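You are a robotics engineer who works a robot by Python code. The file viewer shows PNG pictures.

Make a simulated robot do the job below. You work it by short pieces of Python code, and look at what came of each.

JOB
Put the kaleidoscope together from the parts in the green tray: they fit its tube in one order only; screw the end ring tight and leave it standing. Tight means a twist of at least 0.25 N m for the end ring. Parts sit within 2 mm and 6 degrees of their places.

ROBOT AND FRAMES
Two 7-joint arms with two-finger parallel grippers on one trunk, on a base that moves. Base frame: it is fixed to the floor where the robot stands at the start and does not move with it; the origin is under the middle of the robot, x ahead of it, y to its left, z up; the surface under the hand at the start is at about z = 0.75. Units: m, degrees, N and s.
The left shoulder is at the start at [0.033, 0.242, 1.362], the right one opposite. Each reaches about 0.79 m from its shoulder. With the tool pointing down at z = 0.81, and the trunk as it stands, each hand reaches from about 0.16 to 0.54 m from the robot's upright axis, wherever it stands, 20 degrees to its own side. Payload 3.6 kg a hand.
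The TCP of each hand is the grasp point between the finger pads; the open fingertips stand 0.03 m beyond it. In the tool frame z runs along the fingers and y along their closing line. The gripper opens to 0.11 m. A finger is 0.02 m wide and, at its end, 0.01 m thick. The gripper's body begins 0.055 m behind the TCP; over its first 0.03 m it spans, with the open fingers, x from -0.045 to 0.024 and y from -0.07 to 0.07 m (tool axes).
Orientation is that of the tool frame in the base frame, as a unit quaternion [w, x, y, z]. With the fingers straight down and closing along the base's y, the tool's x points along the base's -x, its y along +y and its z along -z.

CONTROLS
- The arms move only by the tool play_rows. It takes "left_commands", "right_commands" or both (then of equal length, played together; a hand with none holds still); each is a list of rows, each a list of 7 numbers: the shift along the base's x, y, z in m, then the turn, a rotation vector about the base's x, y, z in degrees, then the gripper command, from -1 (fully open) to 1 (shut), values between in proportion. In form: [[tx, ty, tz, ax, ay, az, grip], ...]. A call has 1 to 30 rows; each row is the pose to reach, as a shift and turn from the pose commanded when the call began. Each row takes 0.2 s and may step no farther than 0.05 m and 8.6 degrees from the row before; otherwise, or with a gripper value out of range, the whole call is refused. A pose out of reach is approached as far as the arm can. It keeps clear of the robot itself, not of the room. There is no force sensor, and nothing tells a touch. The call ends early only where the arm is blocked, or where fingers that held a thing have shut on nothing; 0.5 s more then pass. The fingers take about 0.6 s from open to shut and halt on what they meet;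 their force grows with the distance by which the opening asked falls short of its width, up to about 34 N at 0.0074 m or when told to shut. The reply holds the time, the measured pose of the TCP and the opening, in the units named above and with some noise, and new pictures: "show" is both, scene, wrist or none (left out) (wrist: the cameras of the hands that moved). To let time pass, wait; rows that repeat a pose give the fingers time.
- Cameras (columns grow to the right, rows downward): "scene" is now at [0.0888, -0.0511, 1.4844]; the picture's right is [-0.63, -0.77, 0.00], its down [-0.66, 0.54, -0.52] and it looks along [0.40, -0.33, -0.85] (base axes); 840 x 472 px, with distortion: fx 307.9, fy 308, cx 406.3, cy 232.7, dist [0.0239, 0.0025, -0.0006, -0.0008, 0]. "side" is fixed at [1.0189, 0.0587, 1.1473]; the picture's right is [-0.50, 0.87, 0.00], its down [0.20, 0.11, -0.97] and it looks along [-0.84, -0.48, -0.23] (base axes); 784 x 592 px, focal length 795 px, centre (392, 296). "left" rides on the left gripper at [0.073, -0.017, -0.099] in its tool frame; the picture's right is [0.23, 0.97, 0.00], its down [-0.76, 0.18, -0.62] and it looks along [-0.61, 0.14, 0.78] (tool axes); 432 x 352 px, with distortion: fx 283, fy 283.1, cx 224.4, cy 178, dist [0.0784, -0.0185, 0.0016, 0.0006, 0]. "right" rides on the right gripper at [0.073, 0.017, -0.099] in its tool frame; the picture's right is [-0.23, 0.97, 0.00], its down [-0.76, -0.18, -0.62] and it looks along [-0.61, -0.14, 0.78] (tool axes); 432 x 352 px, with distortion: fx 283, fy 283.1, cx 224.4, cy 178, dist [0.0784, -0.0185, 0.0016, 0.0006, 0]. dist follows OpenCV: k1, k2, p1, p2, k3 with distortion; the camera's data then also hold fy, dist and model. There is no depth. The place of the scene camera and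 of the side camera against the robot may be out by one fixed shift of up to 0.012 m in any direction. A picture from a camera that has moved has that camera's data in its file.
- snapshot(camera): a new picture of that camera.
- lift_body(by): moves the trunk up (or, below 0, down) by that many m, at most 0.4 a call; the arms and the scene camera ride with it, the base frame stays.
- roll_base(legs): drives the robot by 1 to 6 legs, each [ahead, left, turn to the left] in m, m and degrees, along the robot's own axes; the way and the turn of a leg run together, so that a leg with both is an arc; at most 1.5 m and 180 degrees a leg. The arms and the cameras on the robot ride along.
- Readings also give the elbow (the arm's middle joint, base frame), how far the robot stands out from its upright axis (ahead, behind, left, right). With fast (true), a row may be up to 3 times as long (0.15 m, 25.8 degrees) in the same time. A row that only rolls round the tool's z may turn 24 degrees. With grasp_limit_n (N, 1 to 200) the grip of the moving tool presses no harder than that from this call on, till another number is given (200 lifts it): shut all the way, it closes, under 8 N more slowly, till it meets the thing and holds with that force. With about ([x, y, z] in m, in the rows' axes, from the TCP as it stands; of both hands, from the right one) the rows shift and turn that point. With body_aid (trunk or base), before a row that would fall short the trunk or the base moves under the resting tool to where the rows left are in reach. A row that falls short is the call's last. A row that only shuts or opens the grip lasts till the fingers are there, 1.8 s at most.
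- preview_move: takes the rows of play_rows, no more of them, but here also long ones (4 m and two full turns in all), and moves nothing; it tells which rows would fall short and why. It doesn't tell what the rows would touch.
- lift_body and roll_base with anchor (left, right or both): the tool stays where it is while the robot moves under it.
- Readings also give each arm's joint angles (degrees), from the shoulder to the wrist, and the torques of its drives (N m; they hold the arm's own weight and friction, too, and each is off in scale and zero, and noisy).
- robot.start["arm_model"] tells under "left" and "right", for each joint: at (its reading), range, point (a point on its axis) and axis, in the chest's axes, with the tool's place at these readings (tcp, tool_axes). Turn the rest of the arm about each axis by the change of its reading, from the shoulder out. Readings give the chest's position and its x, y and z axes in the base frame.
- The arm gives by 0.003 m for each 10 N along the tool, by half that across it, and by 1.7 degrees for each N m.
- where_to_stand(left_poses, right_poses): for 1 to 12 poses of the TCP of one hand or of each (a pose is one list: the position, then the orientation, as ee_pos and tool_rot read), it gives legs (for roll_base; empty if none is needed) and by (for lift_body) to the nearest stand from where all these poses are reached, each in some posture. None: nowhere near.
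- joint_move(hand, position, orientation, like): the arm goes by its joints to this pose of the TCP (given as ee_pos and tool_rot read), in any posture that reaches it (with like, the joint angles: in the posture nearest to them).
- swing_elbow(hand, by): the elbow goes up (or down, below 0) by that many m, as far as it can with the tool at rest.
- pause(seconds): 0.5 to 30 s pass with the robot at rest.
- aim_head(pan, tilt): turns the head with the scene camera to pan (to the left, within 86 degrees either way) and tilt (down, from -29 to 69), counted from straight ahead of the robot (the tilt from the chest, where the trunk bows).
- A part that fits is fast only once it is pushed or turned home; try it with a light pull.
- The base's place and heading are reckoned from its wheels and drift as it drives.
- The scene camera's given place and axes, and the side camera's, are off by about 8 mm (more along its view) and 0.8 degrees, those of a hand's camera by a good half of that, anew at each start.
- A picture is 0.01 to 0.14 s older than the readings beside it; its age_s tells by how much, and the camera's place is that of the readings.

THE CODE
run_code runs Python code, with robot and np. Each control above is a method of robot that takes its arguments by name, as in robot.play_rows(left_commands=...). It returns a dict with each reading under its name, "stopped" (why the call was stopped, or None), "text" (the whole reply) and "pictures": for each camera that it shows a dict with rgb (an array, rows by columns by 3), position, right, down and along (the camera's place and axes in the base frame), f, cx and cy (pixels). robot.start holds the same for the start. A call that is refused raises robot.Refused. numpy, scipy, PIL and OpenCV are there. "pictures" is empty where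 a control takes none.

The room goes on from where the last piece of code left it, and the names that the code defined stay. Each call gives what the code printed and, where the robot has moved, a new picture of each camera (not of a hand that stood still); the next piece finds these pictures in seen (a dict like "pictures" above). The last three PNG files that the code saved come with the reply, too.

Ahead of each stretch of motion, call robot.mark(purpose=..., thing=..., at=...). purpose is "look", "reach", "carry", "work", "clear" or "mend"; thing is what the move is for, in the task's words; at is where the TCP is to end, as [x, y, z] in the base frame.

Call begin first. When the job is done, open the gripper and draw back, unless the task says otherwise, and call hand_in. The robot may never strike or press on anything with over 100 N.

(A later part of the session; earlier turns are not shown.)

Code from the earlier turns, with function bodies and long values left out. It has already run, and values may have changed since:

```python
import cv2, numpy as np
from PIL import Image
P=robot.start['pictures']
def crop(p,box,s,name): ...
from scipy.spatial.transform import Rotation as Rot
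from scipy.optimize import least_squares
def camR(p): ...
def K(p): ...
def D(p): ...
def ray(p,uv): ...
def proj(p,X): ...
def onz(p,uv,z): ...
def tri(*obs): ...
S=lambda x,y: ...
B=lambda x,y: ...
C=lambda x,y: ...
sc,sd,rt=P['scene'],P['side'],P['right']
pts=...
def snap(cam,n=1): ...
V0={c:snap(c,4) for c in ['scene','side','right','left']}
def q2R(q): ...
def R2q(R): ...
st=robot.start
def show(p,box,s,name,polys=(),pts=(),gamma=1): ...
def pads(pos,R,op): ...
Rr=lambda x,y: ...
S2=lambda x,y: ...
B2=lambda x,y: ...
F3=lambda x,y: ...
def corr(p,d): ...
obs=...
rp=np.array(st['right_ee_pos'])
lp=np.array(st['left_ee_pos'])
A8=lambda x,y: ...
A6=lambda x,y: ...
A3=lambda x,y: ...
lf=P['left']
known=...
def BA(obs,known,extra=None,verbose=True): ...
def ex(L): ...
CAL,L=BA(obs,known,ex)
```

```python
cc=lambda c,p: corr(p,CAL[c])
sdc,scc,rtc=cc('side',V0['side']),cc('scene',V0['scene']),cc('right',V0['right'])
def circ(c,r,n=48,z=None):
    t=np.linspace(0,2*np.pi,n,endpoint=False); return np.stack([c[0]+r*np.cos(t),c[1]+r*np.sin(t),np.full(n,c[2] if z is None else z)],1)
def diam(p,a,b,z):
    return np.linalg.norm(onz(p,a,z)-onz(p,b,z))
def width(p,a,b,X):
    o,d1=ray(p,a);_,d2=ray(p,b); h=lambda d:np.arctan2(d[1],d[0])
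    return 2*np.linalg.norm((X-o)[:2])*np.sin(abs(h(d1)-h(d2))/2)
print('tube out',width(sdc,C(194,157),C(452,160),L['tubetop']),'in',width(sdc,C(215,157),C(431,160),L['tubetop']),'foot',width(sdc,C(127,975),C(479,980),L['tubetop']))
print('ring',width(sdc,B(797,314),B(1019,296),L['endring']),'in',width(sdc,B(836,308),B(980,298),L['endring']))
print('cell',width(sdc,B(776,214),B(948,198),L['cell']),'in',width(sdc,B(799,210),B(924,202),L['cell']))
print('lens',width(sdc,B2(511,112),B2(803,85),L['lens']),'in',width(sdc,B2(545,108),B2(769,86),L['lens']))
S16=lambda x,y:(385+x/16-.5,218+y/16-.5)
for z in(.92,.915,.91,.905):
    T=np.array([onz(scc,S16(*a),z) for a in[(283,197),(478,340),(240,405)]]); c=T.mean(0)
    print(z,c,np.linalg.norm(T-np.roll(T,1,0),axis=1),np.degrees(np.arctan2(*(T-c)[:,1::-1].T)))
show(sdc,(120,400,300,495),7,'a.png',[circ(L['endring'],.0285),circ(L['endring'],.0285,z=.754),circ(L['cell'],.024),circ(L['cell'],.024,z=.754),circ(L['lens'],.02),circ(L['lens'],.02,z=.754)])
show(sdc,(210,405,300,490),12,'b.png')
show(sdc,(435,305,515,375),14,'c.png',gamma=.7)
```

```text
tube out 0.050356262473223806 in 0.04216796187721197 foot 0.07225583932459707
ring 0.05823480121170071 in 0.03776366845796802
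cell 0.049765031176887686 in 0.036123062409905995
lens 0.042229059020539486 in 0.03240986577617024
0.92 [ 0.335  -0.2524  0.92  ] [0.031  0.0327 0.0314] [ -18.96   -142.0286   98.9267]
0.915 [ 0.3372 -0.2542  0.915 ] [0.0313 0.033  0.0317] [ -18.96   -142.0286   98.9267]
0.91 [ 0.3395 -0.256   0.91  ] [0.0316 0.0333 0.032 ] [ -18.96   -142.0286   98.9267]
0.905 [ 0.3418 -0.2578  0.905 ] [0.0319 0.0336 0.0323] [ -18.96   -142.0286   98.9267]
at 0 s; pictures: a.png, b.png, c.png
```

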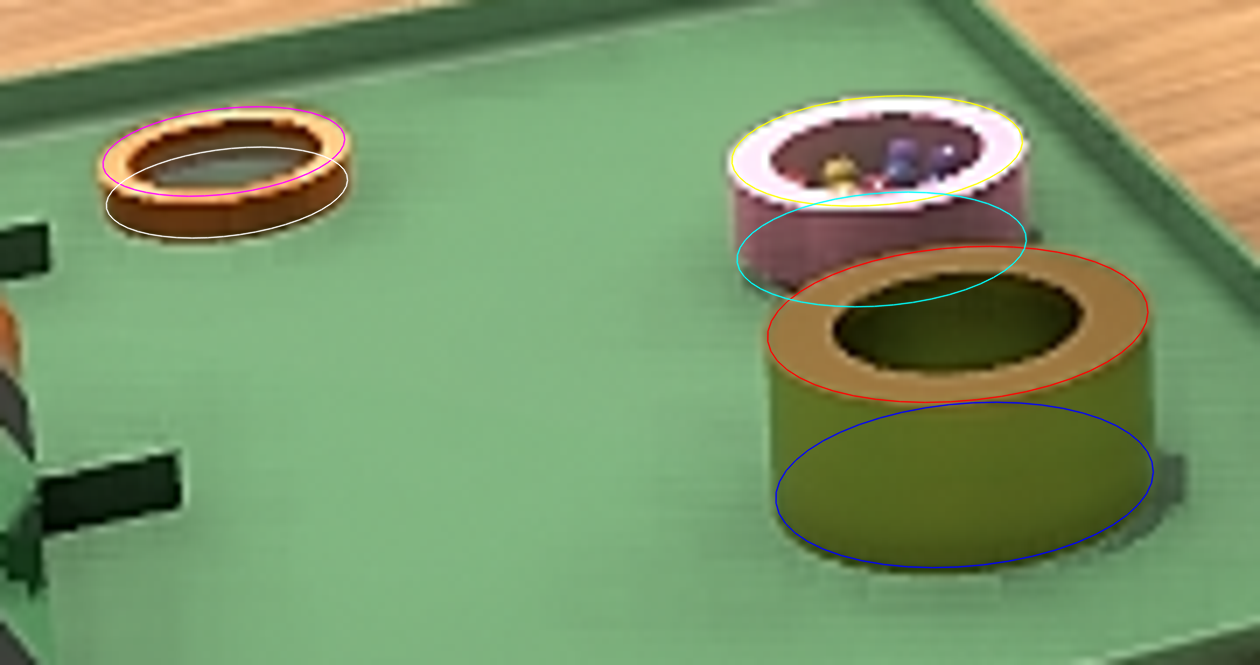

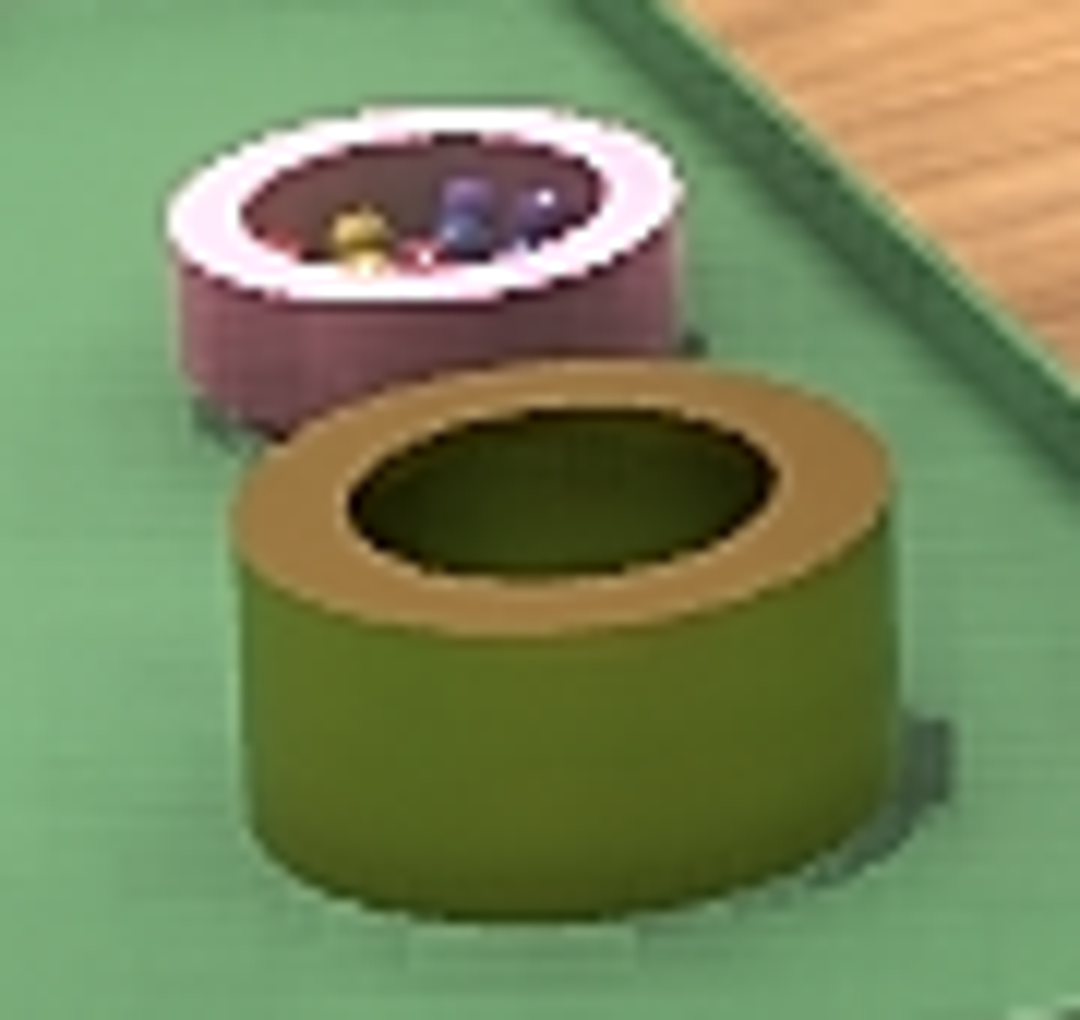

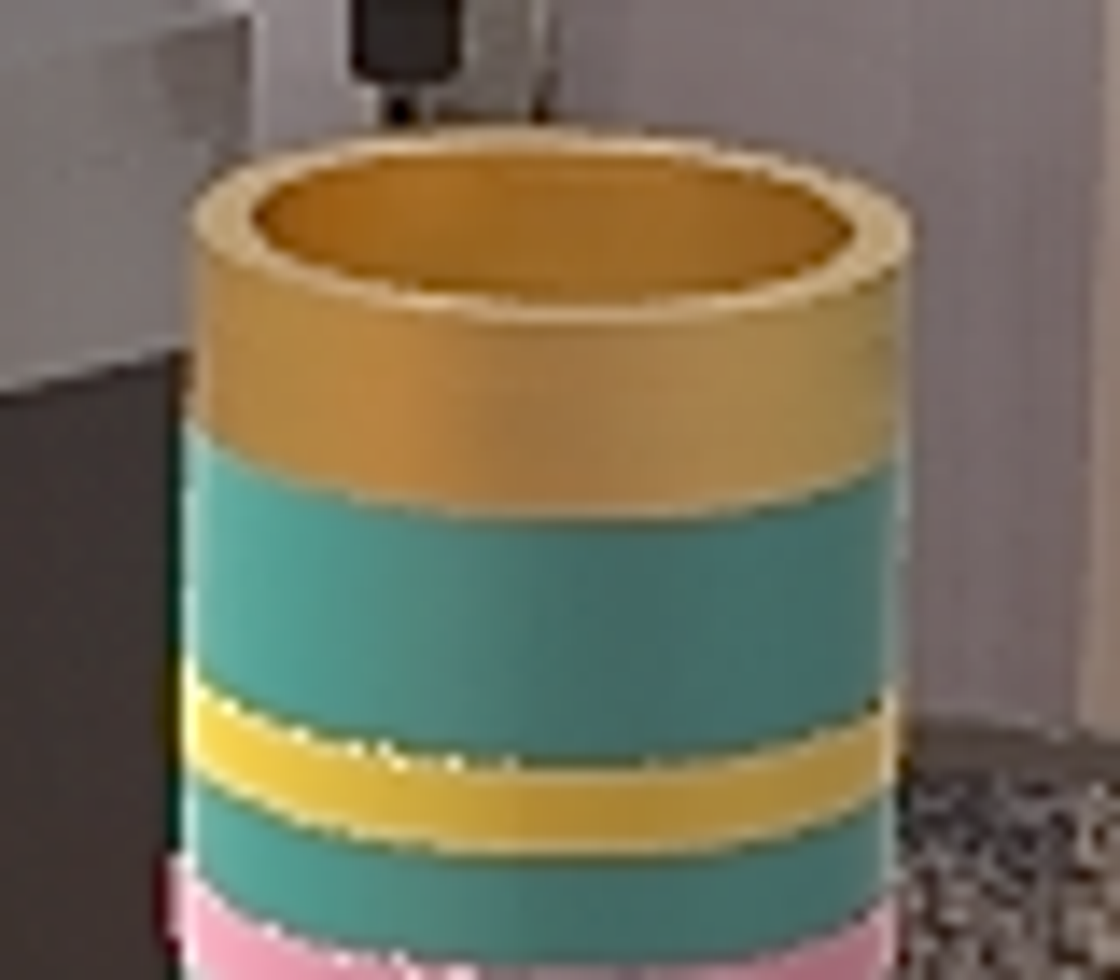

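```python
nz=lambda v:np.array(v,float)/np.linalg.norm(v)
hd=lambda a:np.array([np.cos(np.radians(a)),np.sin(np.radians(a)),0.])
Z=np.array([0,0,1.])
def Rxz(x,z):
    z=nz(z);x=nz(x-z*np.dot(x,z));return np.stack([x,np.cross(z,x),z],1)
Rdown=lambda a:Rxz(hd(a),-Z)      # a: heading of tool x (camera side)
def Rside(h,pitch=0): return Rxz(Z,hd(h)*np.cos(np.radians(pitch))-Z*np.sin(np.radians(pitch)))
pose=lambda p,R:[float(a) for a in p]+R2q(R)
u=nz(L['apexL']+L['nearL']-L['apexR']-L['nearR']); w=nz(np.cross(u,Z)); v=np.cross(w,u)
print(u,w,v, np.linalg.norm(L['apexL']-L['apexR']),np.linalg.norm(L['apexL']-L['nearL']))
Rg=Rxz(-u,.5*w-.866*v)
N=L['nearR']+u*.011; M=N+.0225*w+.013*v
pg=(N+M)/2-Rg[:,2]*.0245
tb=L['tubetop'].copy()
RP=[pose(pg,Rg),pose(tb+[0,0,.16]-hd(70)*.025,Rside(70)),pose(tb+[0,0,.012]-hd(70)*.025,Rside(70)),
    pose(L['lens']+[0,0,.024],Rdown(-150)),pose(L['cell']+[0,0,.02],Rdown(-150)),pose(L['endring']+[0,0,.015],Rdown(-150)),pose(tb+[0,0,.04],Rdown(-150)),pose(tb+[0,0,.04],Rdown(30))]
for h in(-50,-70,-90):
    LP=[pose([*(tb-hd(h)*.008)[:2],.877],Rside(h))]
    print(h,robot.where_to_stand(left_poses=LP,right_poses=RP)['text'])
AM=st['arm_model']
def fk(h,q,chest):
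    m=AM[h];R=np.eye(3);t=np.zeros(3);pts=[]
    for i in range(7):
        p=np.array(m['point'][i]);pts.append(R@p+t)
        Ri=Rot.from_rotvec(nz(m['axis'][i])*np.radians(q[i]-m['at'][i])).as_matrix()
        t=t+R@(p-Ri@p);R=R@Ri
    cp,cR=chest
    return cp+cR@(R@np.array(m['tcp'])+t),cR@R@np.array(m['tool_axes']).T,[cp+cR@p for p in pts]
chest=lambda r:(np.array(r['chest position']),np.array(r['chest axes']).T)
def ik(h,p,R,q0,ch,wq=.0002):
    lo,hi=np.array(AM[h]['range']).T
    def f(q):
        a,b,_=fk(h,q,ch);return np.concatenate([(a-p)*10,Rot.from_matrix(b@R.T).as_rotvec()*2,(q-q0)*wq])
    s=least_squares(f,np.clip(q0,lo+1,hi-1),bounds=(lo,hi));return s.x,np.linalg.norm(s.fun[:3])/10,np.degrees(np.linalg.norm(s.fun[3:6])/2)
print(fk('right',st['right_joint angles'],chest(st))[:2])
```

```text
[ 0.6263  0.7738 -0.0947] [ 0.7773 -0.6291  0.    ] [0.0596 0.0736 0.9955] 0.1541695307727821 0.03114466311744399
-50 legs: [[-0.075, -0.075, 0.0]]
by: -0.3
-70 legs: [[-0.075, -0.075, 0.0]]
by: -0.3
-90 legs: [[-0.075, -0.075, 0.0]]
by: -0.3
(array([ 0.176 , -0.6778,  1.1681]), array([[-1.    ,  0.001 , -0.    ],
       [ 0.0011,  1.    , -0.0005],
       [ 0.    , -0.0005, -1.    ]]))
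at 0 s; pictures: scene, side
```

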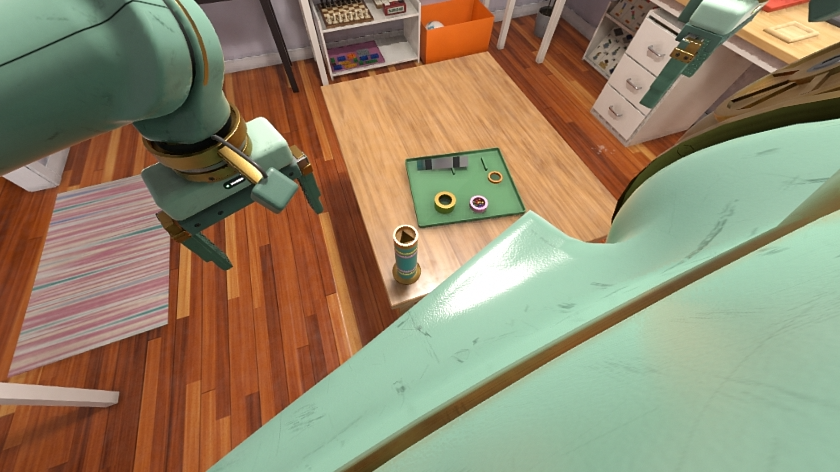

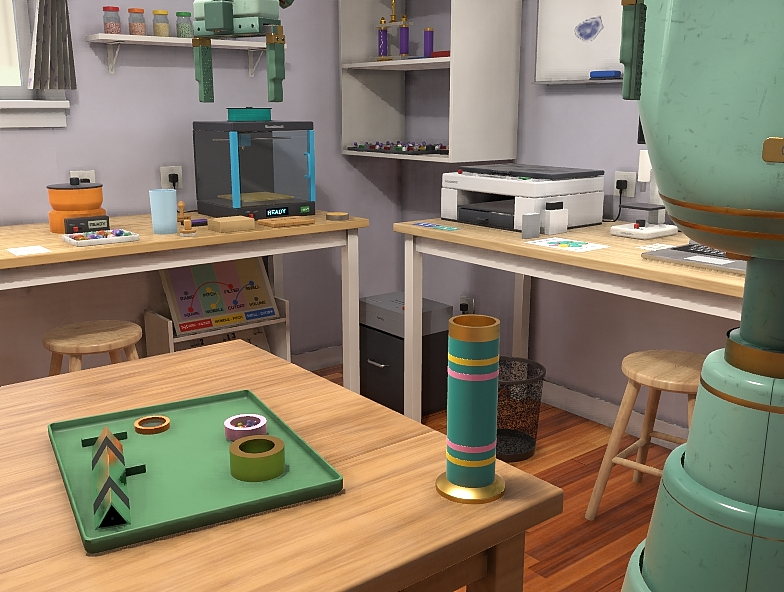

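```python
for i,p in enumerate(RP): print('R',i,robot.where_to_stand(right_poses=[p])['text'].replace('\n',' '))
for h in(-40,-55,-70,-90):
  for pt in(0,20):
    print('L',h,pt,robot.where_to_stand(left_poses=[pose([*(tb-hd(h)*.008)[:2],.877],Rside(h,pt))])['text'].replace('\n',' '))
from scipy.spatial.transform import Slerp
def track(h,keys,q,ch,n=12,pr=True):
    q=np.array(q,float);p0,R0,_=fk(h,q,ch)
    for p,R in keys:
        rv=Rot.from_matrix(R@R0.T).as_rotvec();e=0
        for s in np.linspace(0,1,n+1)[1:]:
            q,e1,e2=ik(h,p0+(p-p0)*s,Rot.from_rotvec(rv*s).as_matrix()@R0,q,ch);e=max(e,e1)
        p0,R0=np.array(p),R;J=fk(h,q,ch)[2]
        if pr:print(h,np.round(q),round(e,4),'elbow',np.round(J[3],2),'wrist',np.round(J[5],2))
    return q
PR=lambda p:(np.array(p[:3]),q2R(p[3:]))
for dz in(-.15,-.22):
    ch=(chest(st)[0]+[0,0,dz],chest(st)[1]);print(dz)
    track('right',[PR(p) for p in RP[:7]],st['right_joint angles'],ch)
    track('left',[PR(pose([*(tb-hd(-70)*.008)[:2],.877],Rside(-70)))],st['left_joint angles'],ch)
```

```text
R 0 legs: [] by: -0.2
R 1 legs: [] by: 0.0
R 2 legs: [] by: -0.1
R 3 legs: [] by: -0.4
R 4 legs: [] by: -0.2
R 5 legs: [] by: -0.2
R 6 legs: [] by: 0.0
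R 7 legs: [] by: 0.0
L -40 0 legs: [] by: -0.2
L -40 20 legs: [[0.0, -0.075, 0.0]] by: -0.1
L -55 0 legs: [] by: -0.2
L -55 20 legs: [] by: -0.2
L -70 0 legs: [] by: -0.2
L -70 20 legs: [] by: -0.2
L -90 0 legs: [] by: -0.2
L -90 20 legs: [] by: -0.2
-0.15
right [  41.   59.  -58.   63. -151.   58.  128.] 0.0 elbow [ 0.16 -0.5   1.08] wrist [ 0.42 -0.53  0.96]
right [ -66.   80.   44.  123. -164.  -54.   79.] 0.0087 elbow [ 0.01 -0.55  1.18] wrist [ 0.26 -0.45  1.08]
right [ -66.  118.    0.  109. -107.  -77.   27.] 0.0164 elbow [ 0.18 -0.52  1.24] wrist [ 0.25 -0.46  0.97]
right [ -66.  129.  -15.   74. -164.  -25.  -85.] 0.064 elbow [ 0.22 -0.49  1.26] wrist [ 0.33 -0.62  1.02]
right [ -66.  138.  -15.   90. -164.  -16.  -81.] 0.06 elbow [ 0.25 -0.46  1.27] wrist [ 0.33 -0.53  1.  ]
right [ -66.  147.  -10.   91. -164.  -16.  -72.] 0.0365 elbow [ 0.28 -0.42  1.28] wrist [ 0.38 -0.47  1.02]
right [ -43.  145.   20.  130.  -92.   45. -155.] 0.0209 elbow [ 0.24 -0.41  1.38] wrist [ 0.33 -0.25  1.16]
left [  7. -14. -46.  75.  96. -26.  91.] 0.0 elbow [0.08 0.15 0.92] wrist [ 0.27 -0.07  0.88]
-0.22
right [  41.   65.  -51.   74. -153.   70.  123.] 0.0 elbow [ 0.14 -0.52  1.04] wrist [ 0.42 -0.53  0.96]
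right [ -8.  44.  31. 128. -73.  79. -72.] 0.0076 elbow [ 0.02 -0.47  0.93] wrist [ 0.26 -0.45  1.09]
right [ -18.   36.   20.  115.  -78.   84. -102.] 0.0 elbow [-0.02 -0.43  0.9 ] wrist [ 0.26 -0.45  0.94]
right [ 101.   74. -147.   83. -130.   37. -172.] 0.0513 elbow [ 0.14 -0.54  1.13] wrist [ 0.34 -0.55  0.92]
right [ 107.   76. -147.  103. -133.   55. -172.] 0.0433 elbow [ 0.13 -0.54  1.14] wrist [ 0.33 -0.47  0.95]
right [ 109.   62. -147.  100. -119.   53. -172.] 0.0358 elbow [ 0.19 -0.51  1.16] wrist [ 0.38 -0.42  0.97]
right [ 138.   51. -142.  131.  -97.   75. -167.] 0.022 elbow [ 0.19 -0.47  1.28] wrist [ 0.33 -0.25  1.16]
left [ 11. -10. -53.  89.  61. -23. 134.] 0.0 elbow [0.1  0.17 0.85] wrist [ 0.27 -0.07  0.88]
at 0 s; pictures: scene, side
```

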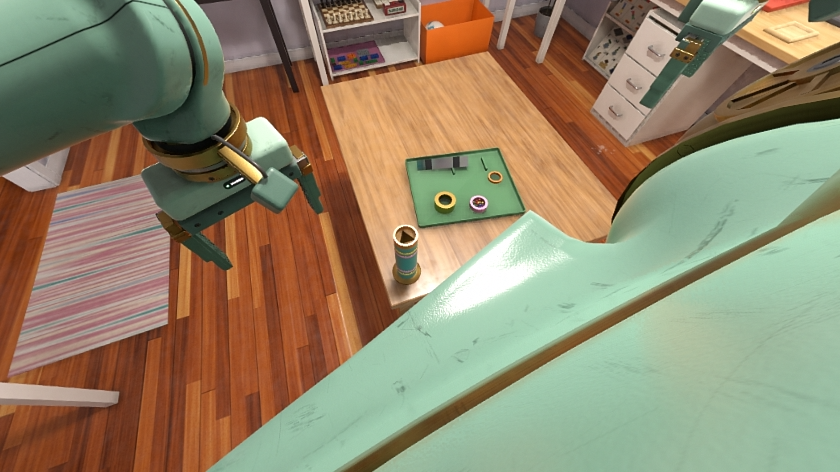

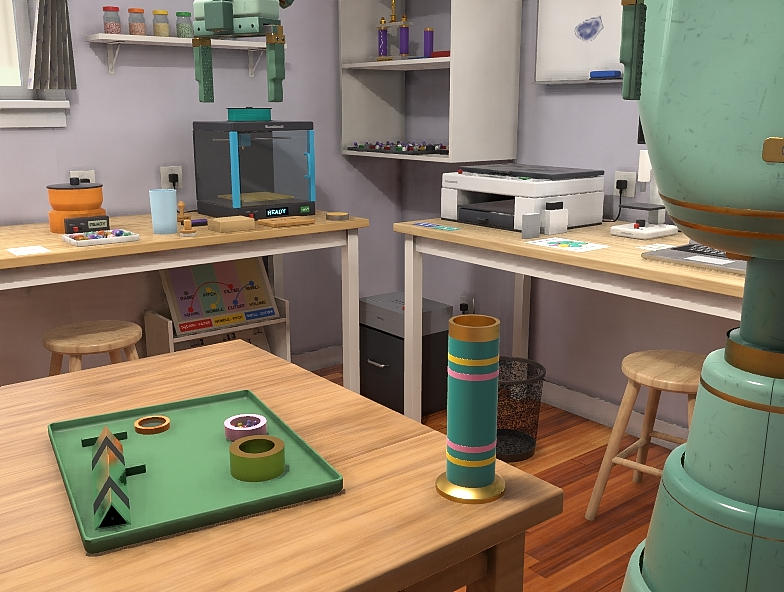

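```python
LP=[pose([*(tb-hd(-70)*.008)[:2],.877],Rside(-70))]
for a in(70,25,-20):
    RP2=RP[:3]+[pose(L['lens']+[0,0,.024],Rdown(a)),pose(tb+[0,0,.04],Rdown(a)),pose(L['cell']+[0,0,.02],Rdown(a)),pose(L['endring']+[0,0,.015],Rdown(a)),pose(tb+[0,0,.04],Rdown(a+40))]
    print(a,robot.where_to_stand(left_poses=LP,right_poses=RP2)['text'].replace('\n',' '),'| no lens',robot.where_to_stand(left_poses=LP,right_poses=RP2[:3]+RP2[4:])['text'].replace('\n',' '))
a=25
RP2=RP[:3]+[pose(L['lens']+[0,0,.024],Rdown(a)),pose(tb+[0,0,.04],Rdown(a)),pose(L['cell']+[0,0,.02],Rdown(a)),pose(L['endring']+[0,0,.015],Rdown(a)),pose(tb+[0,0,.04],Rdown(a+40))]
for d in([0,0,-.22],[-.03,-.07,-.22],[-.075,-.075,-.3]):
    ch=(chest(st)[0]+d,chest(st)[1]);print(d)
    track('right',[PR(p) for p in RP2],st['right_joint angles'],ch)
    track('left',[PR(LP[0])],st['left_joint angles'],ch)
r=robot.preview_move(right_commands=[[*(L['lens']+[0,0,.024+.22]-rp),0,0,0,-1]]);print(r['text'])
```

```text
70 legs: [[-0.075, -0.075, 0.0]] by: -0.3 | no lens legs: [] by: -0.2
25 legs: [[-0.075, -0.075, 0.0]] by: -0.3 | no lens legs: [] by: -0.2
-20 legs: [[-0.075, -0.075, 0.0]] by: -0.3 | no lens legs: [] by: -0.2
[0, 0, -0.22]
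right [  41.   65.  -51.   74. -153.   70.  123.] 0.0 elbow [ 0.14 -0.52  1.04] wrist [ 0.42 -0.53  0.96]
right [ -8.  44.  31. 128. -73.  79. -72.] 0.0076 elbow [ 0.02 -0.47  0.93] wrist [ 0.26 -0.45  1.09]
right [ -18.   36.   20.  115.  -78.   84. -102.] 0.0 elbow [-0.02 -0.43  0.9 ] wrist [ 0.26 -0.45  0.94]
right [  38.   61.  -30.   49. -143.   99.  -78.] 0.0 elbow [ 0.15 -0.51  1.03] wrist [ 0.4  -0.65  0.98]
right [  57.   55.  -46.  131. -157.  149.  -19.] 0.0 elbow [ 0.2  -0.49  1.05] wrist [ 0.33 -0.25  1.16]
right [  12.   73.  -22.   90. -136.   94.  -47.] 0.0 elbow [ 0.08 -0.54  1.05] wrist [ 0.36 -0.53  0.98]
right [  32.   60.  -34.   87. -149.  107.  -45.] 0.0 elbow [ 0.14 -0.51  1.01] wrist [ 0.42 -0.46  0.99]
right [  61.   57.  -50.  131. -150.  142.  -54.] 0.0 elbow [ 0.2  -0.49  1.06] wrist [ 0.33 -0.25  1.16]
left [ 11. -10. -53.  89.  61. -23. 134.] 0.0 elbow [0.1  0.17 0.85] wrist [ 0.27 -0.07  0.88]
[-0.03, -0.07, -0.22]
right [  45.   58.  -53.   78. -163.   80.  127.] 0.0 elbow [ 0.14 -0.57  1.02] wrist [ 0.42 -0.53  0.96]
right [  7.  35.  16. 131. -92.  77. -60.] 0.0163 elbow [ 0.05 -0.5   0.89] wrist [ 0.26 -0.45  1.09]
right [ -8.  28.  10. 118. -90.  79. -92.] 0.0 elbow [-0.02 -0.46  0.87] wrist [ 0.26 -0.45  0.94]
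right [  36.   59.  -30.   62. -148.  103.  -67.] 0.0 elbow [ 0.12 -0.57  1.01] wrist [ 0.4  -0.65  0.98]
right [  64.   41.  -54.  123. -164.  153.  -16.] 0.0 elbow [ 0.23 -0.5   1.04] wrist [ 0.33 -0.25  1.16]
right [  22.   64.  -28.   95. -147.  104.  -41.] 0.0 elbow [ 0.08 -0.59  1.01] wrist [ 0.36 -0.53  0.98]
right [  38.   52.  -39.   88. -157.  113.  -41.] 0.0 elbow [ 0.14 -0.55  0.99] wrist [ 0.42 -0.46  0.99]
right [  68.   42.  -59.  123. -155.  145.  -49.] 0.0 elbow [ 0.23 -0.5   1.06] wrist [ 0.33 -0.25  1.16]
left [ 12.  -1. -47.  96.  74. -29. 130.] 0.0 elbow [0.07 0.15 0.84] wrist [ 0.27 -0.07  0.88]
[-0.075, -0.075, -0.3]
right [  58.   55.  -54.   73. -164.   91.  116.] 0.0 elbow [ 0.13 -0.56  0.96] wrist [ 0.42 -0.53  0.96]
right [ 28.  51.   0. 124. -79.  61. -48.] 0.0128 elbow [ 0.07 -0.56  0.9 ] wrist [ 0.26 -0.45  1.09]
right [  6.  43.   0. 119. -78.  63. -76.] 0.0 elbow [ 0.   -0.53  0.84] wrist [ 0.26 -0.45  0.94]
right [  59.   59.  -49.   56. -146.  111.  -70.] 0.0 elbow [ 0.12 -0.57  0.98] wrist [ 0.4  -0.65  0.98]
right [  82.   37.  -60.  109. -156.  155.  -21.] 0.0 elbow [ 0.22 -0.49  1.03] wrist [ 0.33 -0.25  1.16]
right [  47.   66.  -44.   91. -145.  115.  -45.] 0.0 elbow [ 0.08 -0.59  0.97] wrist [ 0.36 -0.53  0.98]
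right [  58.   51.  -51.   82. -153.  120.  -44.] 0.0 elbow [ 0.15 -0.55  0.96] wrist [ 0.42 -0.46  0.99]
right [  86.   39.  -64.  109. -147.  147.  -54.] 0.0 elbow [ 0.22 -0.49  1.05] wrist [ 0.33 -0.25  1.16]
left [ 21.  -3. -43. 100.  66. -39. 152.] 0.0 elbow [0.08 0.13 0.78] wrist [ 0.27 -0.07  0.88]
every row is in reach
at 0 s; pictures: scene, side
```

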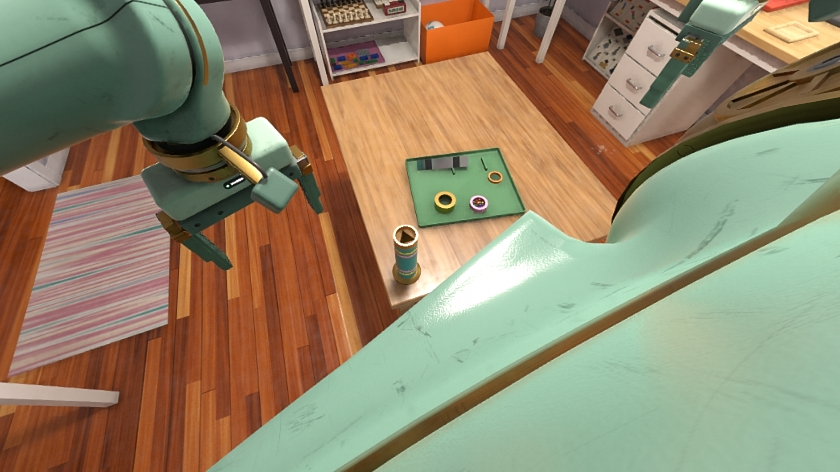

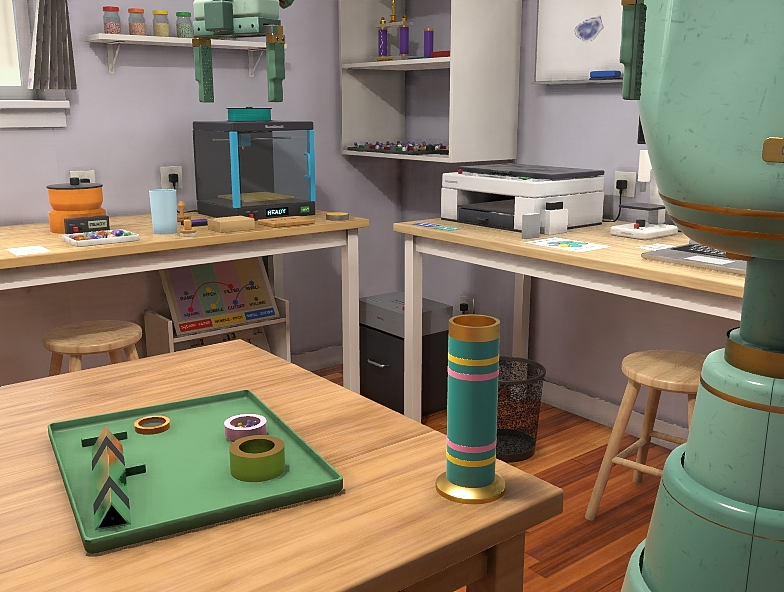

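```python
LAST=st
CMD={h:(np.array(st[h+'_ee_pos']),q2R(st[h+'_tool_rot'])) for h in('left','right')}
GR={'left':-1.,'right':-1.}
def prev(h,keys,off=np.zeros(3)):
    p0,R0=CMD[h]
    rows=[[*map(float,p+off-p0),*map(float,np.degrees(Rot.from_matrix(R@R0.T).as_rotvec())),GR[h]] for p,R in keys]
    try: return robot.preview_move(**{h+'_commands':rows})['text']
    except Exception as e: return 'REF '+str(e)
def mid(a,b,s=.5):
    return a[0]+(b[0]-a[0])*s,Rot.from_rotvec(Rot.from_matrix(b[1]@a[1].T).as_rotvec()*s).as_matrix()@a[1]
K_=[PR(p) for p in RP2]
up=(K_[0][0]+[0,0,.1],K_[0][1])
for dz in(.18,.2,.22):
    seq=[K_[0],up,mid(up,K_[1]),K_[1],K_[2],(K_[2][0]-hd(70)*.08+[0,0,.02],K_[2][1]),K_[3],K_[4],K_[5],K_[4],K_[6],K_[7]]
    print(dz,prev('right',seq,np.array([0,0,dz])))
    for h in(-55,-70,-90): print('  L',h,prev('left',[(np.array([*(tb-hd(h)*.08)[:2],.95]),Rside(h,30)),(np.array([*(tb-hd(h)*.008)[:2],.877]),Rside(h))],np.array([0,0,dz])))
```

```text
0.18 right hand would fall short: row 3, 4, 5, 6, 7, 8, 9, 10, 11, 12 (row 3: joint 5 at its end (1 is at the shoulder); short by 0.147 m and 63.0 degrees; another posture of the arm reaches the last pose; with body_aid the robot looks for a place from which the rows are in reach)
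  L -55 left hand would fall short: row 1, 2 (row 1: joint 2, 5 at its end (1 is at the shoulder); short by 0.02 m and 16.0 degrees; another posture of the arm reaches the last pose; with body_aid the robot looks for a place from which the rows are in reach)
  L -70 every row is in reach
  L -90 every row is in reach
0.2 right hand would fall short: row 3, 4, 5, 6, 7, 8, 9, 10, 11, 12 (row 3: joint 5 at its end (1 is at the shoulder); short by 0.141 m and 60.0 degrees; another posture of the arm reaches the last pose; with body_aid the robot looks for a place from which the rows are in reach)
  L -55 left hand would fall short: row 1, 2 (row 1: joint 2, 5 at its end (1 is at the shoulder); short by 0.022 m and 20.0 degrees; another posture of the arm reaches the last pose; with body_aid the robot looks for a place from which the rows are in reach)
  L -70 every row is in reach
  L -90 every row is in reach
0.22 right hand would fall short: row 3, 4, 5, 6, 7, 8, 9, 10, 11, 12 (row 3: joint 5 at its end (1 is at the shoulder); short by 0.133 m and 57.0 degrees; another posture of the arm reaches the last pose; with body_aid the robot looks for a place from which the rows are in reach)
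  L -55 left hand would fall short: row 1, 2 (row 1: joint 2, 5 at its end (1 is at the shoulder); short by 0.022 m and 20.0 degrees; another posture of the arm reaches the last pose; with body_aid the robot looks for a place from which the rows are in reach)
  L -70 every row is in reach
  L -90 every row is in reach
at 0 s; pictures: scene, side
```

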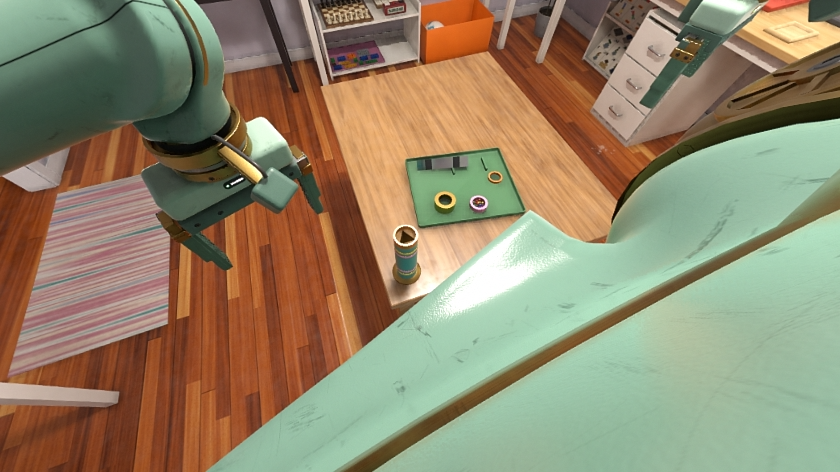

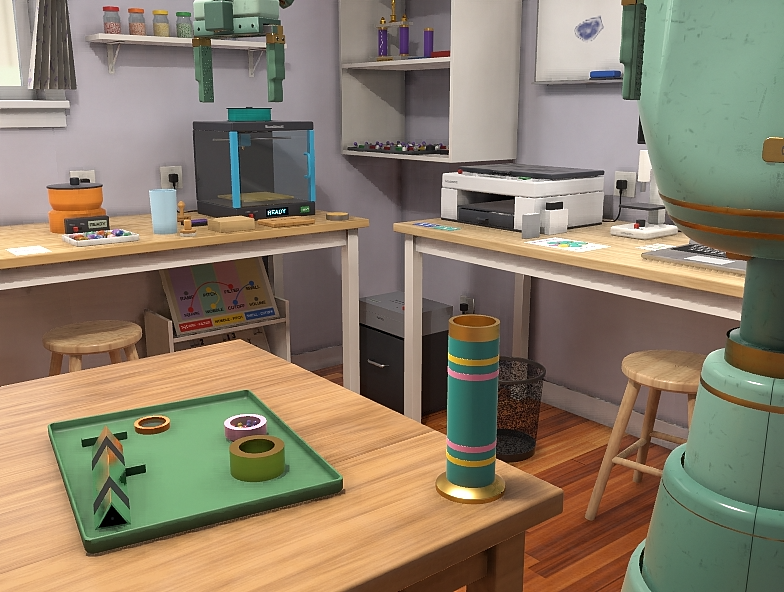

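```python
dz=.2
ch=(chest(st)[0]+[0,0,-dz],chest(st)[1])
qa=track('right',[K_[0],up],st['right_joint angles'],ch)
qb=ik('right',*K_[1],np.array([10,60,0,128,-70,70,-60.]),ch);print(qb)
path=[fk('right',qa+(qb[0]-qa)*s,ch)[:2] for s in np.linspace(0,1,7)[1:]]
for p,R in path: print(p,'z',R[:,2],'tip',p+R@[-.145,0,.025])
for dz in(.18,.2,.22):
    seq=[K_[0],up]+path+[K_[2],(K_[2][0]-hd(70)*.08+[0,0,.02],K_[2][1]),K_[3],K_[4],K_[5],K_[4],K_[6],K_[7]]
    print(dz,prev('right',seq,np.array([0,0,dz])))
```

```text
right [  41.   64.  -53.   72. -153.   66.  125.] 0.0 elbow [ 0.14 -0.51  1.05] wrist [ 0.42 -0.53  0.96]
right [  49.   72.  -52.   82. -151.   80.  118.] 0.0 elbow [ 0.13 -0.53  1.09] wrist [ 0.42 -0.53  1.06]
(array([-12.1225,  45.3316,  29.6188, 126.7129, -70.8501,  76.3017,
       -77.1112]), np.float64(6.575481419524411e-06), np.float64(0.0008527226018020171))
[ 0.4939 -0.4863  0.8824] z [ 0.3992 -0.0226 -0.9166] tip [ 0.5116 -0.3421  0.8593]
[ 0.4842 -0.3913  0.8971] z [ 0.4146  0.3233 -0.8506] tip [ 0.4186 -0.2601  0.8856]
[ 0.4591 -0.3228  0.9337] z [ 0.403   0.6083 -0.6838] tip [ 0.3425 -0.2381  0.9037]
[ 0.423  -0.2844  0.9832] z [ 0.3822  0.8035 -0.4565] tip [ 0.3058 -0.242   0.905 ]
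[ 0.3784 -0.2721  1.0364] z [ 0.3614  0.9072 -0.2154] tip [ 0.3091 -0.2472  0.909 ]
[ 0.3264 -0.2763  1.0866] z [ 0.342   0.9397 -0.    ] tip [ 0.3349 -0.2528  0.9416]
0.18 right hand would fall short: row 6, 7, 8, 9, 10, 11, 12, 13, 14, 15, 16 (row 6: joint 5, 7 at its end (1 is at the shoulder); short by 0.03 m and 136.0 degrees; another posture of the arm reaches the last pose; with body_aid the robot looks for a place from which the rows are in reach)
0.2 right hand would fall short: row 6, 7, 8, 9, 10, 11, 12, 13, 14, 15, 16 (row 6: joint 5, 6, 7 at its end (1 is at the shoulder); short by 0.03 m and 134.0 degrees; another posture of the arm reaches the last pose; with body_aid the robot looks for a place from which the rows are in reach)
0.22 right hand would fall short: row 6, 7, 8, 9, 10, 11, 12, 13, 14, 15, 16 (row 6: joint 6, 7 at its end (1 is at the shoulder); short by 0.032 m and 136.0 degrees; another posture of the arm reaches the last pose; with body_aid the robot looks for a place from which the rows are in reach)
at 0 s; pictures: scene, side
```

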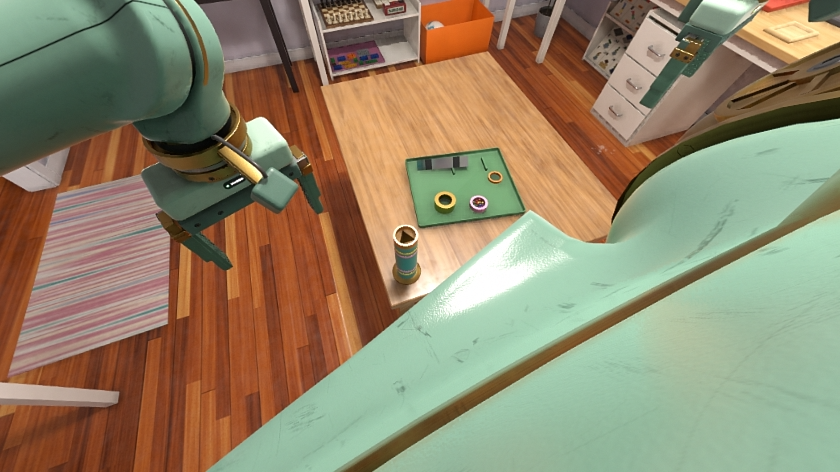

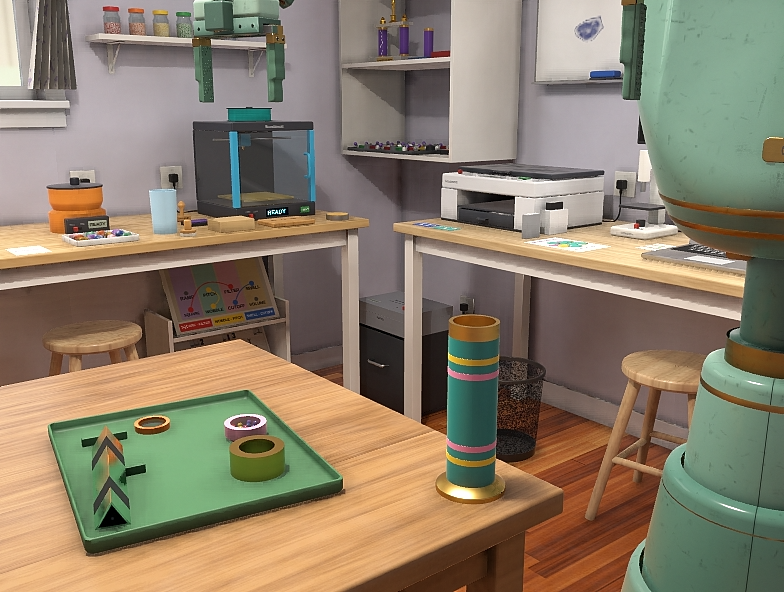

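```python
def rvs(Rs,R0):
    out=[];last=np.zeros(3)
    for R in Rs:
        r=Rot.from_matrix(R@R0.T).as_rotvec();a=np.linalg.norm(r)
        if a>1e-9:
            c=[r/a*(a+2*np.pi*k) for k in(-1,0,1)];r=min(c,key=lambda x:np.linalg.norm(x-last))
        out.append(np.degrees(r));last=r
    return out
def prev(h,keys,off=np.zeros(3)):
    p0,R0=CMD[h]
    rows=[[*map(float,k[0]+off-p0),*map(float,r),GR[h]] for k,r in zip(keys,rvs([k[1] for k in keys],R0))]
    try: return robot.preview_move(**{h+'_commands':rows})['text']
    except Exception as e: return 'REF '+str(e)
ps=[[.485,-.55,.92],[.465,-.49,.97],[.44,-.43,1.02],[.405,-.37,1.06],[.365,-.315,1.085],K_[1][0]]
path2=[(np.array(p),k[1]) for p,k in zip(ps,path)]
for p,R in path2: print('tip',p+R@[-.145,0,.025])
for dz in(.18,.2,.22):
    seq=[K_[0],up]+path2+[K_[2],(K_[2][0]-hd(70)*.08+[0,0,.02],K_[2][1]),K_[3],K_[4],K_[5],K_[4],K_[6],K_[7]]
    print(dz,prev('right',seq,np.array([0,0,dz])))
```

```text
tip [ 0.5028 -0.4058  0.8969]
tip [ 0.3994 -0.3588  0.9585]
tip [ 0.3235 -0.3453  0.9901]
tip [ 0.2878 -0.3276  0.9818]
tip [ 0.2958 -0.2901  0.9576]
tip [ 0.3349 -0.2528  0.9416]
0.18 every row is in reach
0.2 every row is in reach
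0.22 every row is in reach
at 0 s; pictures: scene, side
```

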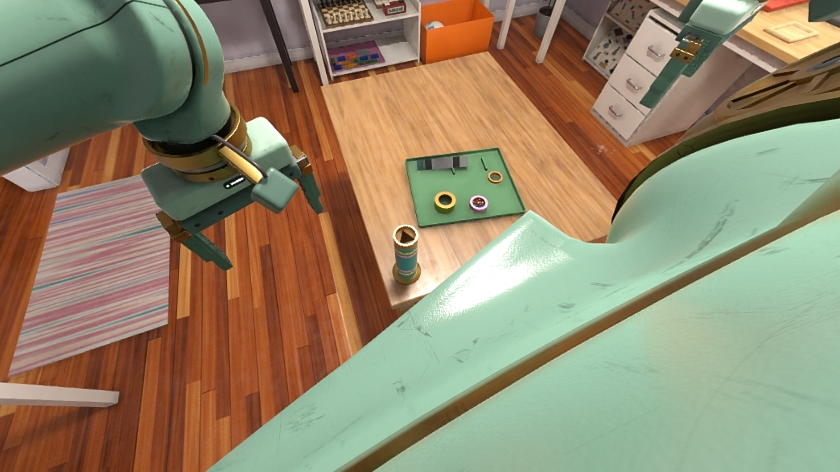

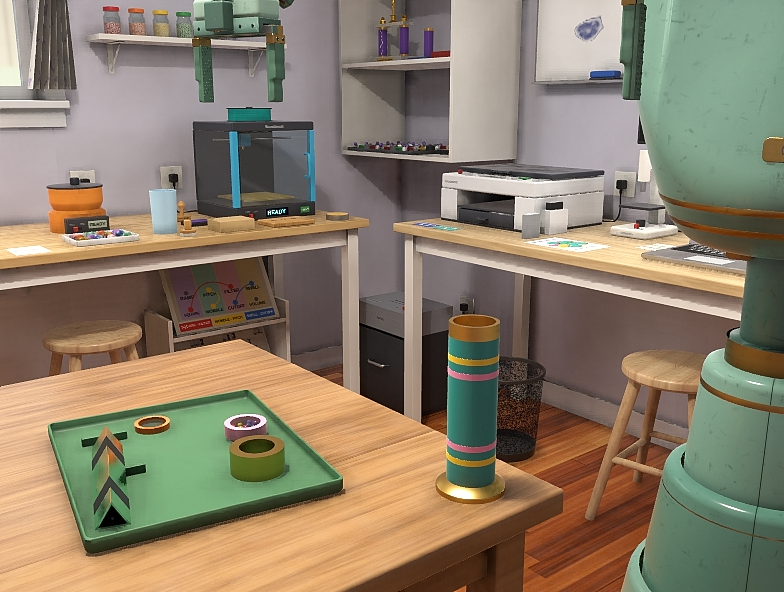

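```python
robot.mark(purpose='reach',thing='tube and mirror prism',at=[0.178,-0.678,0.967])
r=robot.lift_body(by=-.2);print(r['text']);LAST=r
CMD={h:(np.array(r[h+'_ee_pos']),q2R(r[h+'_tool_rot'])) for h in('left','right')}
V1={c:snap(c,4) for c in ['scene','side','right','left']};R1=r
crop(V1['scene'],(300,60,600,300),4,'a.png')
```

```text
t: 3.0
left_ee_pos: [0.3443, -0.0529, 0.9688]
left_tool_rot: [0.0, 0.0, 1.0, 0.0]
left_opening: 0.1103
left_joint angles: [118.5, 0.9, -106.0, 109.4, 127.1, -82.5, 127.1]
left_joint torques: [11.95, 1.77, 6.7, -2.13, -0.08, -0.03, 0.04]
left_elbow: [0.3767, 0.2186, 1.25]
right_ee_pos: [0.1764, -0.6772, 0.968]
right_tool_rot: [0.0, 0.0, 1.0, 0.0]
right_opening: 0.1102
right_joint angles: [20.1, 131.8, -72.8, 95.8, -47.3, 52.1, 113.8]
right_joint torques: [1.06, 15.7, 2.95, -3.73, 0.01, 0.03, -0.02]
right_elbow: [0.0568, -0.4933, 1.3453]
trunk travel left (down, up): [-0.276, 0.487]
robot x, y, heading: [0.0013, -0.0025, -0.0]
stands out: [0.446, 0.288, 0.301, 0.747]
chest position: [0.0604, -0.0004, 1.1635]
chest axes: [[0.9855, 0.0, -0.1695], [0.0001, 1.0, 0.0004], [0.1695, -0.0004, 0.9855]]
head pan, tilt: [-39.4, 58.7]
at 3 s; pictures: scene, right, left, side, a.png
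```

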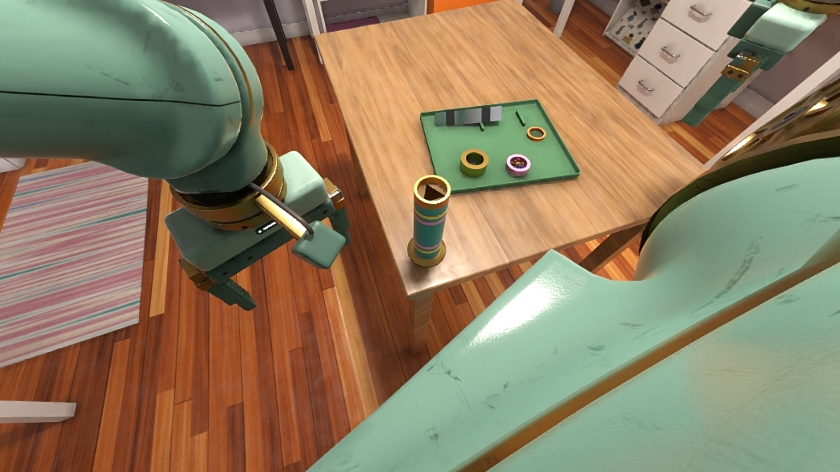

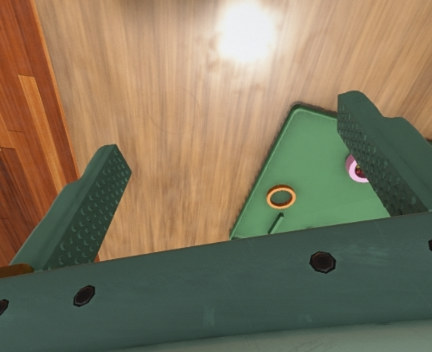

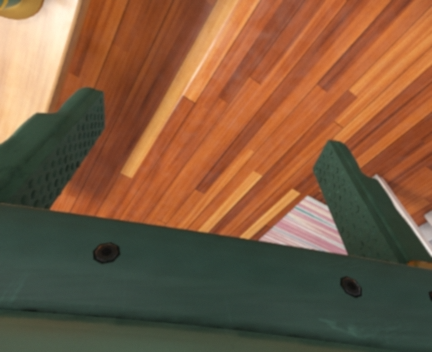

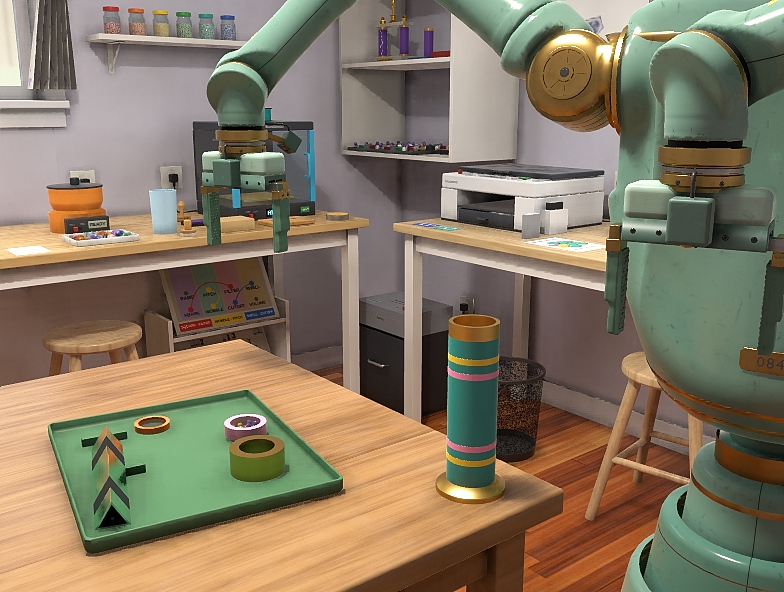

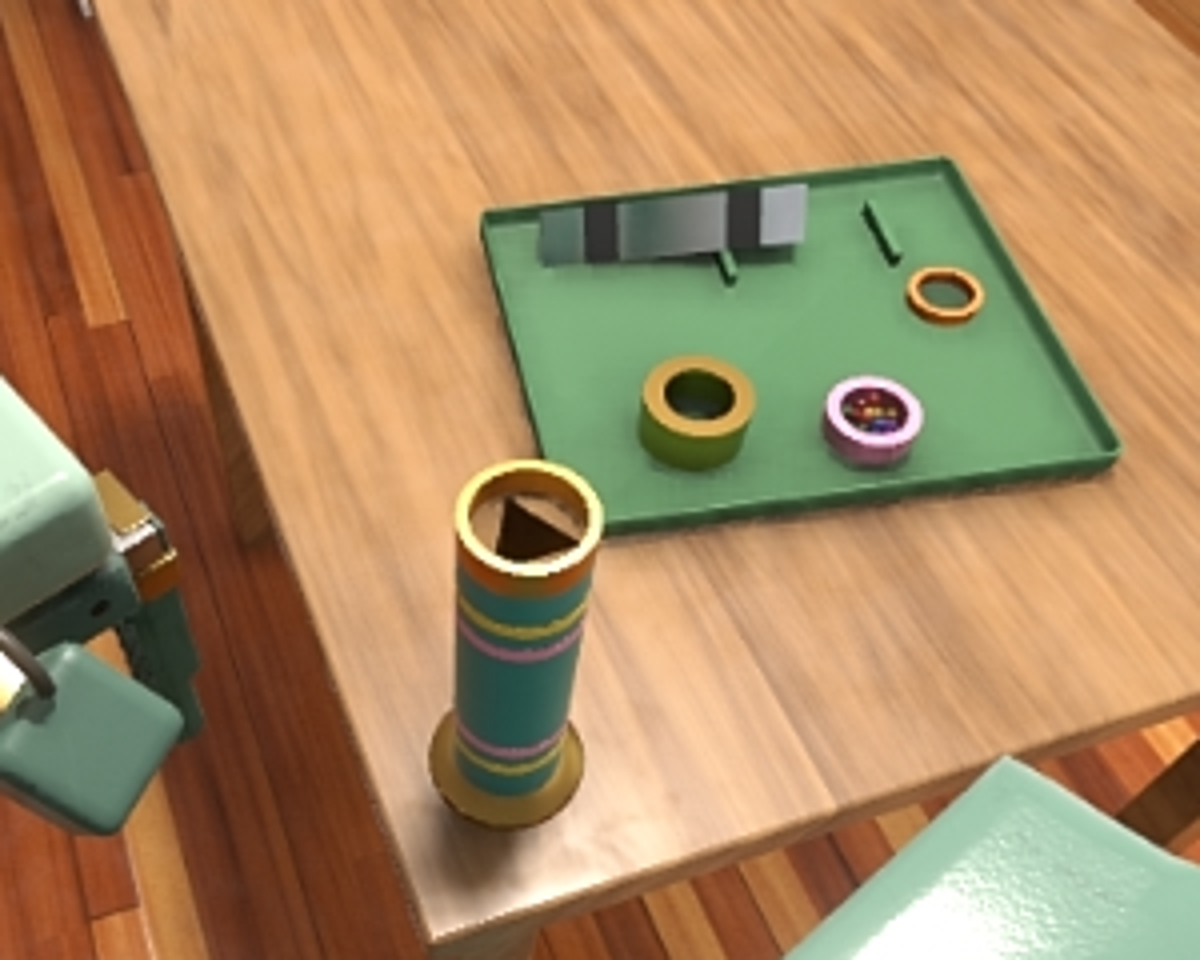

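```python
seq=[K_[0],up]+path2+[K_[2],(K_[2][0]-hd(70)*.08+[0,0,.02],K_[2][1]),K_[3],K_[4],K_[5],K_[4],K_[6],K_[7]]
print(prev('right',seq))
for h in(-55,-70,-80,-90): print('  L',h,prev('left',[(np.array([*(tb-hd(h)*.08)[:2],.95]),Rside(h,30)),(np.array([*(tb-hd(h)*.008)[:2],.877]),Rside(h))]))
s1=cc('scene',V1['scene'])
show(s1,(405,168,460,218),18,'a.png',[circ(tb,.025),circ(tb,.021),circ(tb,.021,z=.913)])
show(cc('side',V1['side']),(180,140,660,350),3,'b.png',sum([pads(R1[h+'_ee_pos'],q2R(R1[h+'_tool_rot']),.11) for h in('left','right')],[]))
show(s1,(415,92,590,200),8,'c.png',pts=list(L.values()))
```

```text
every row is in reach
  L -55 left hand would fall short: row 1, 2 (row 1: the arm would meet the robot's body; short by 0.036 m and 31.0 degrees; another posture of the arm reaches the last pose; with body_aid the robot looks for a place from which the rows are in reach)
  L -70 left hand would fall short: row 1 (row 1: the arm would meet the robot's body; short by 0.004 m and 3.0 degrees; another posture of the arm reaches the last pose; with body_aid the robot looks for a place from which the rows are in reach)
  L -80 every row is in reach
  L -90 every row is in reach
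at 3 s; pictures: scene, side, a.png, b.png, c.png
```

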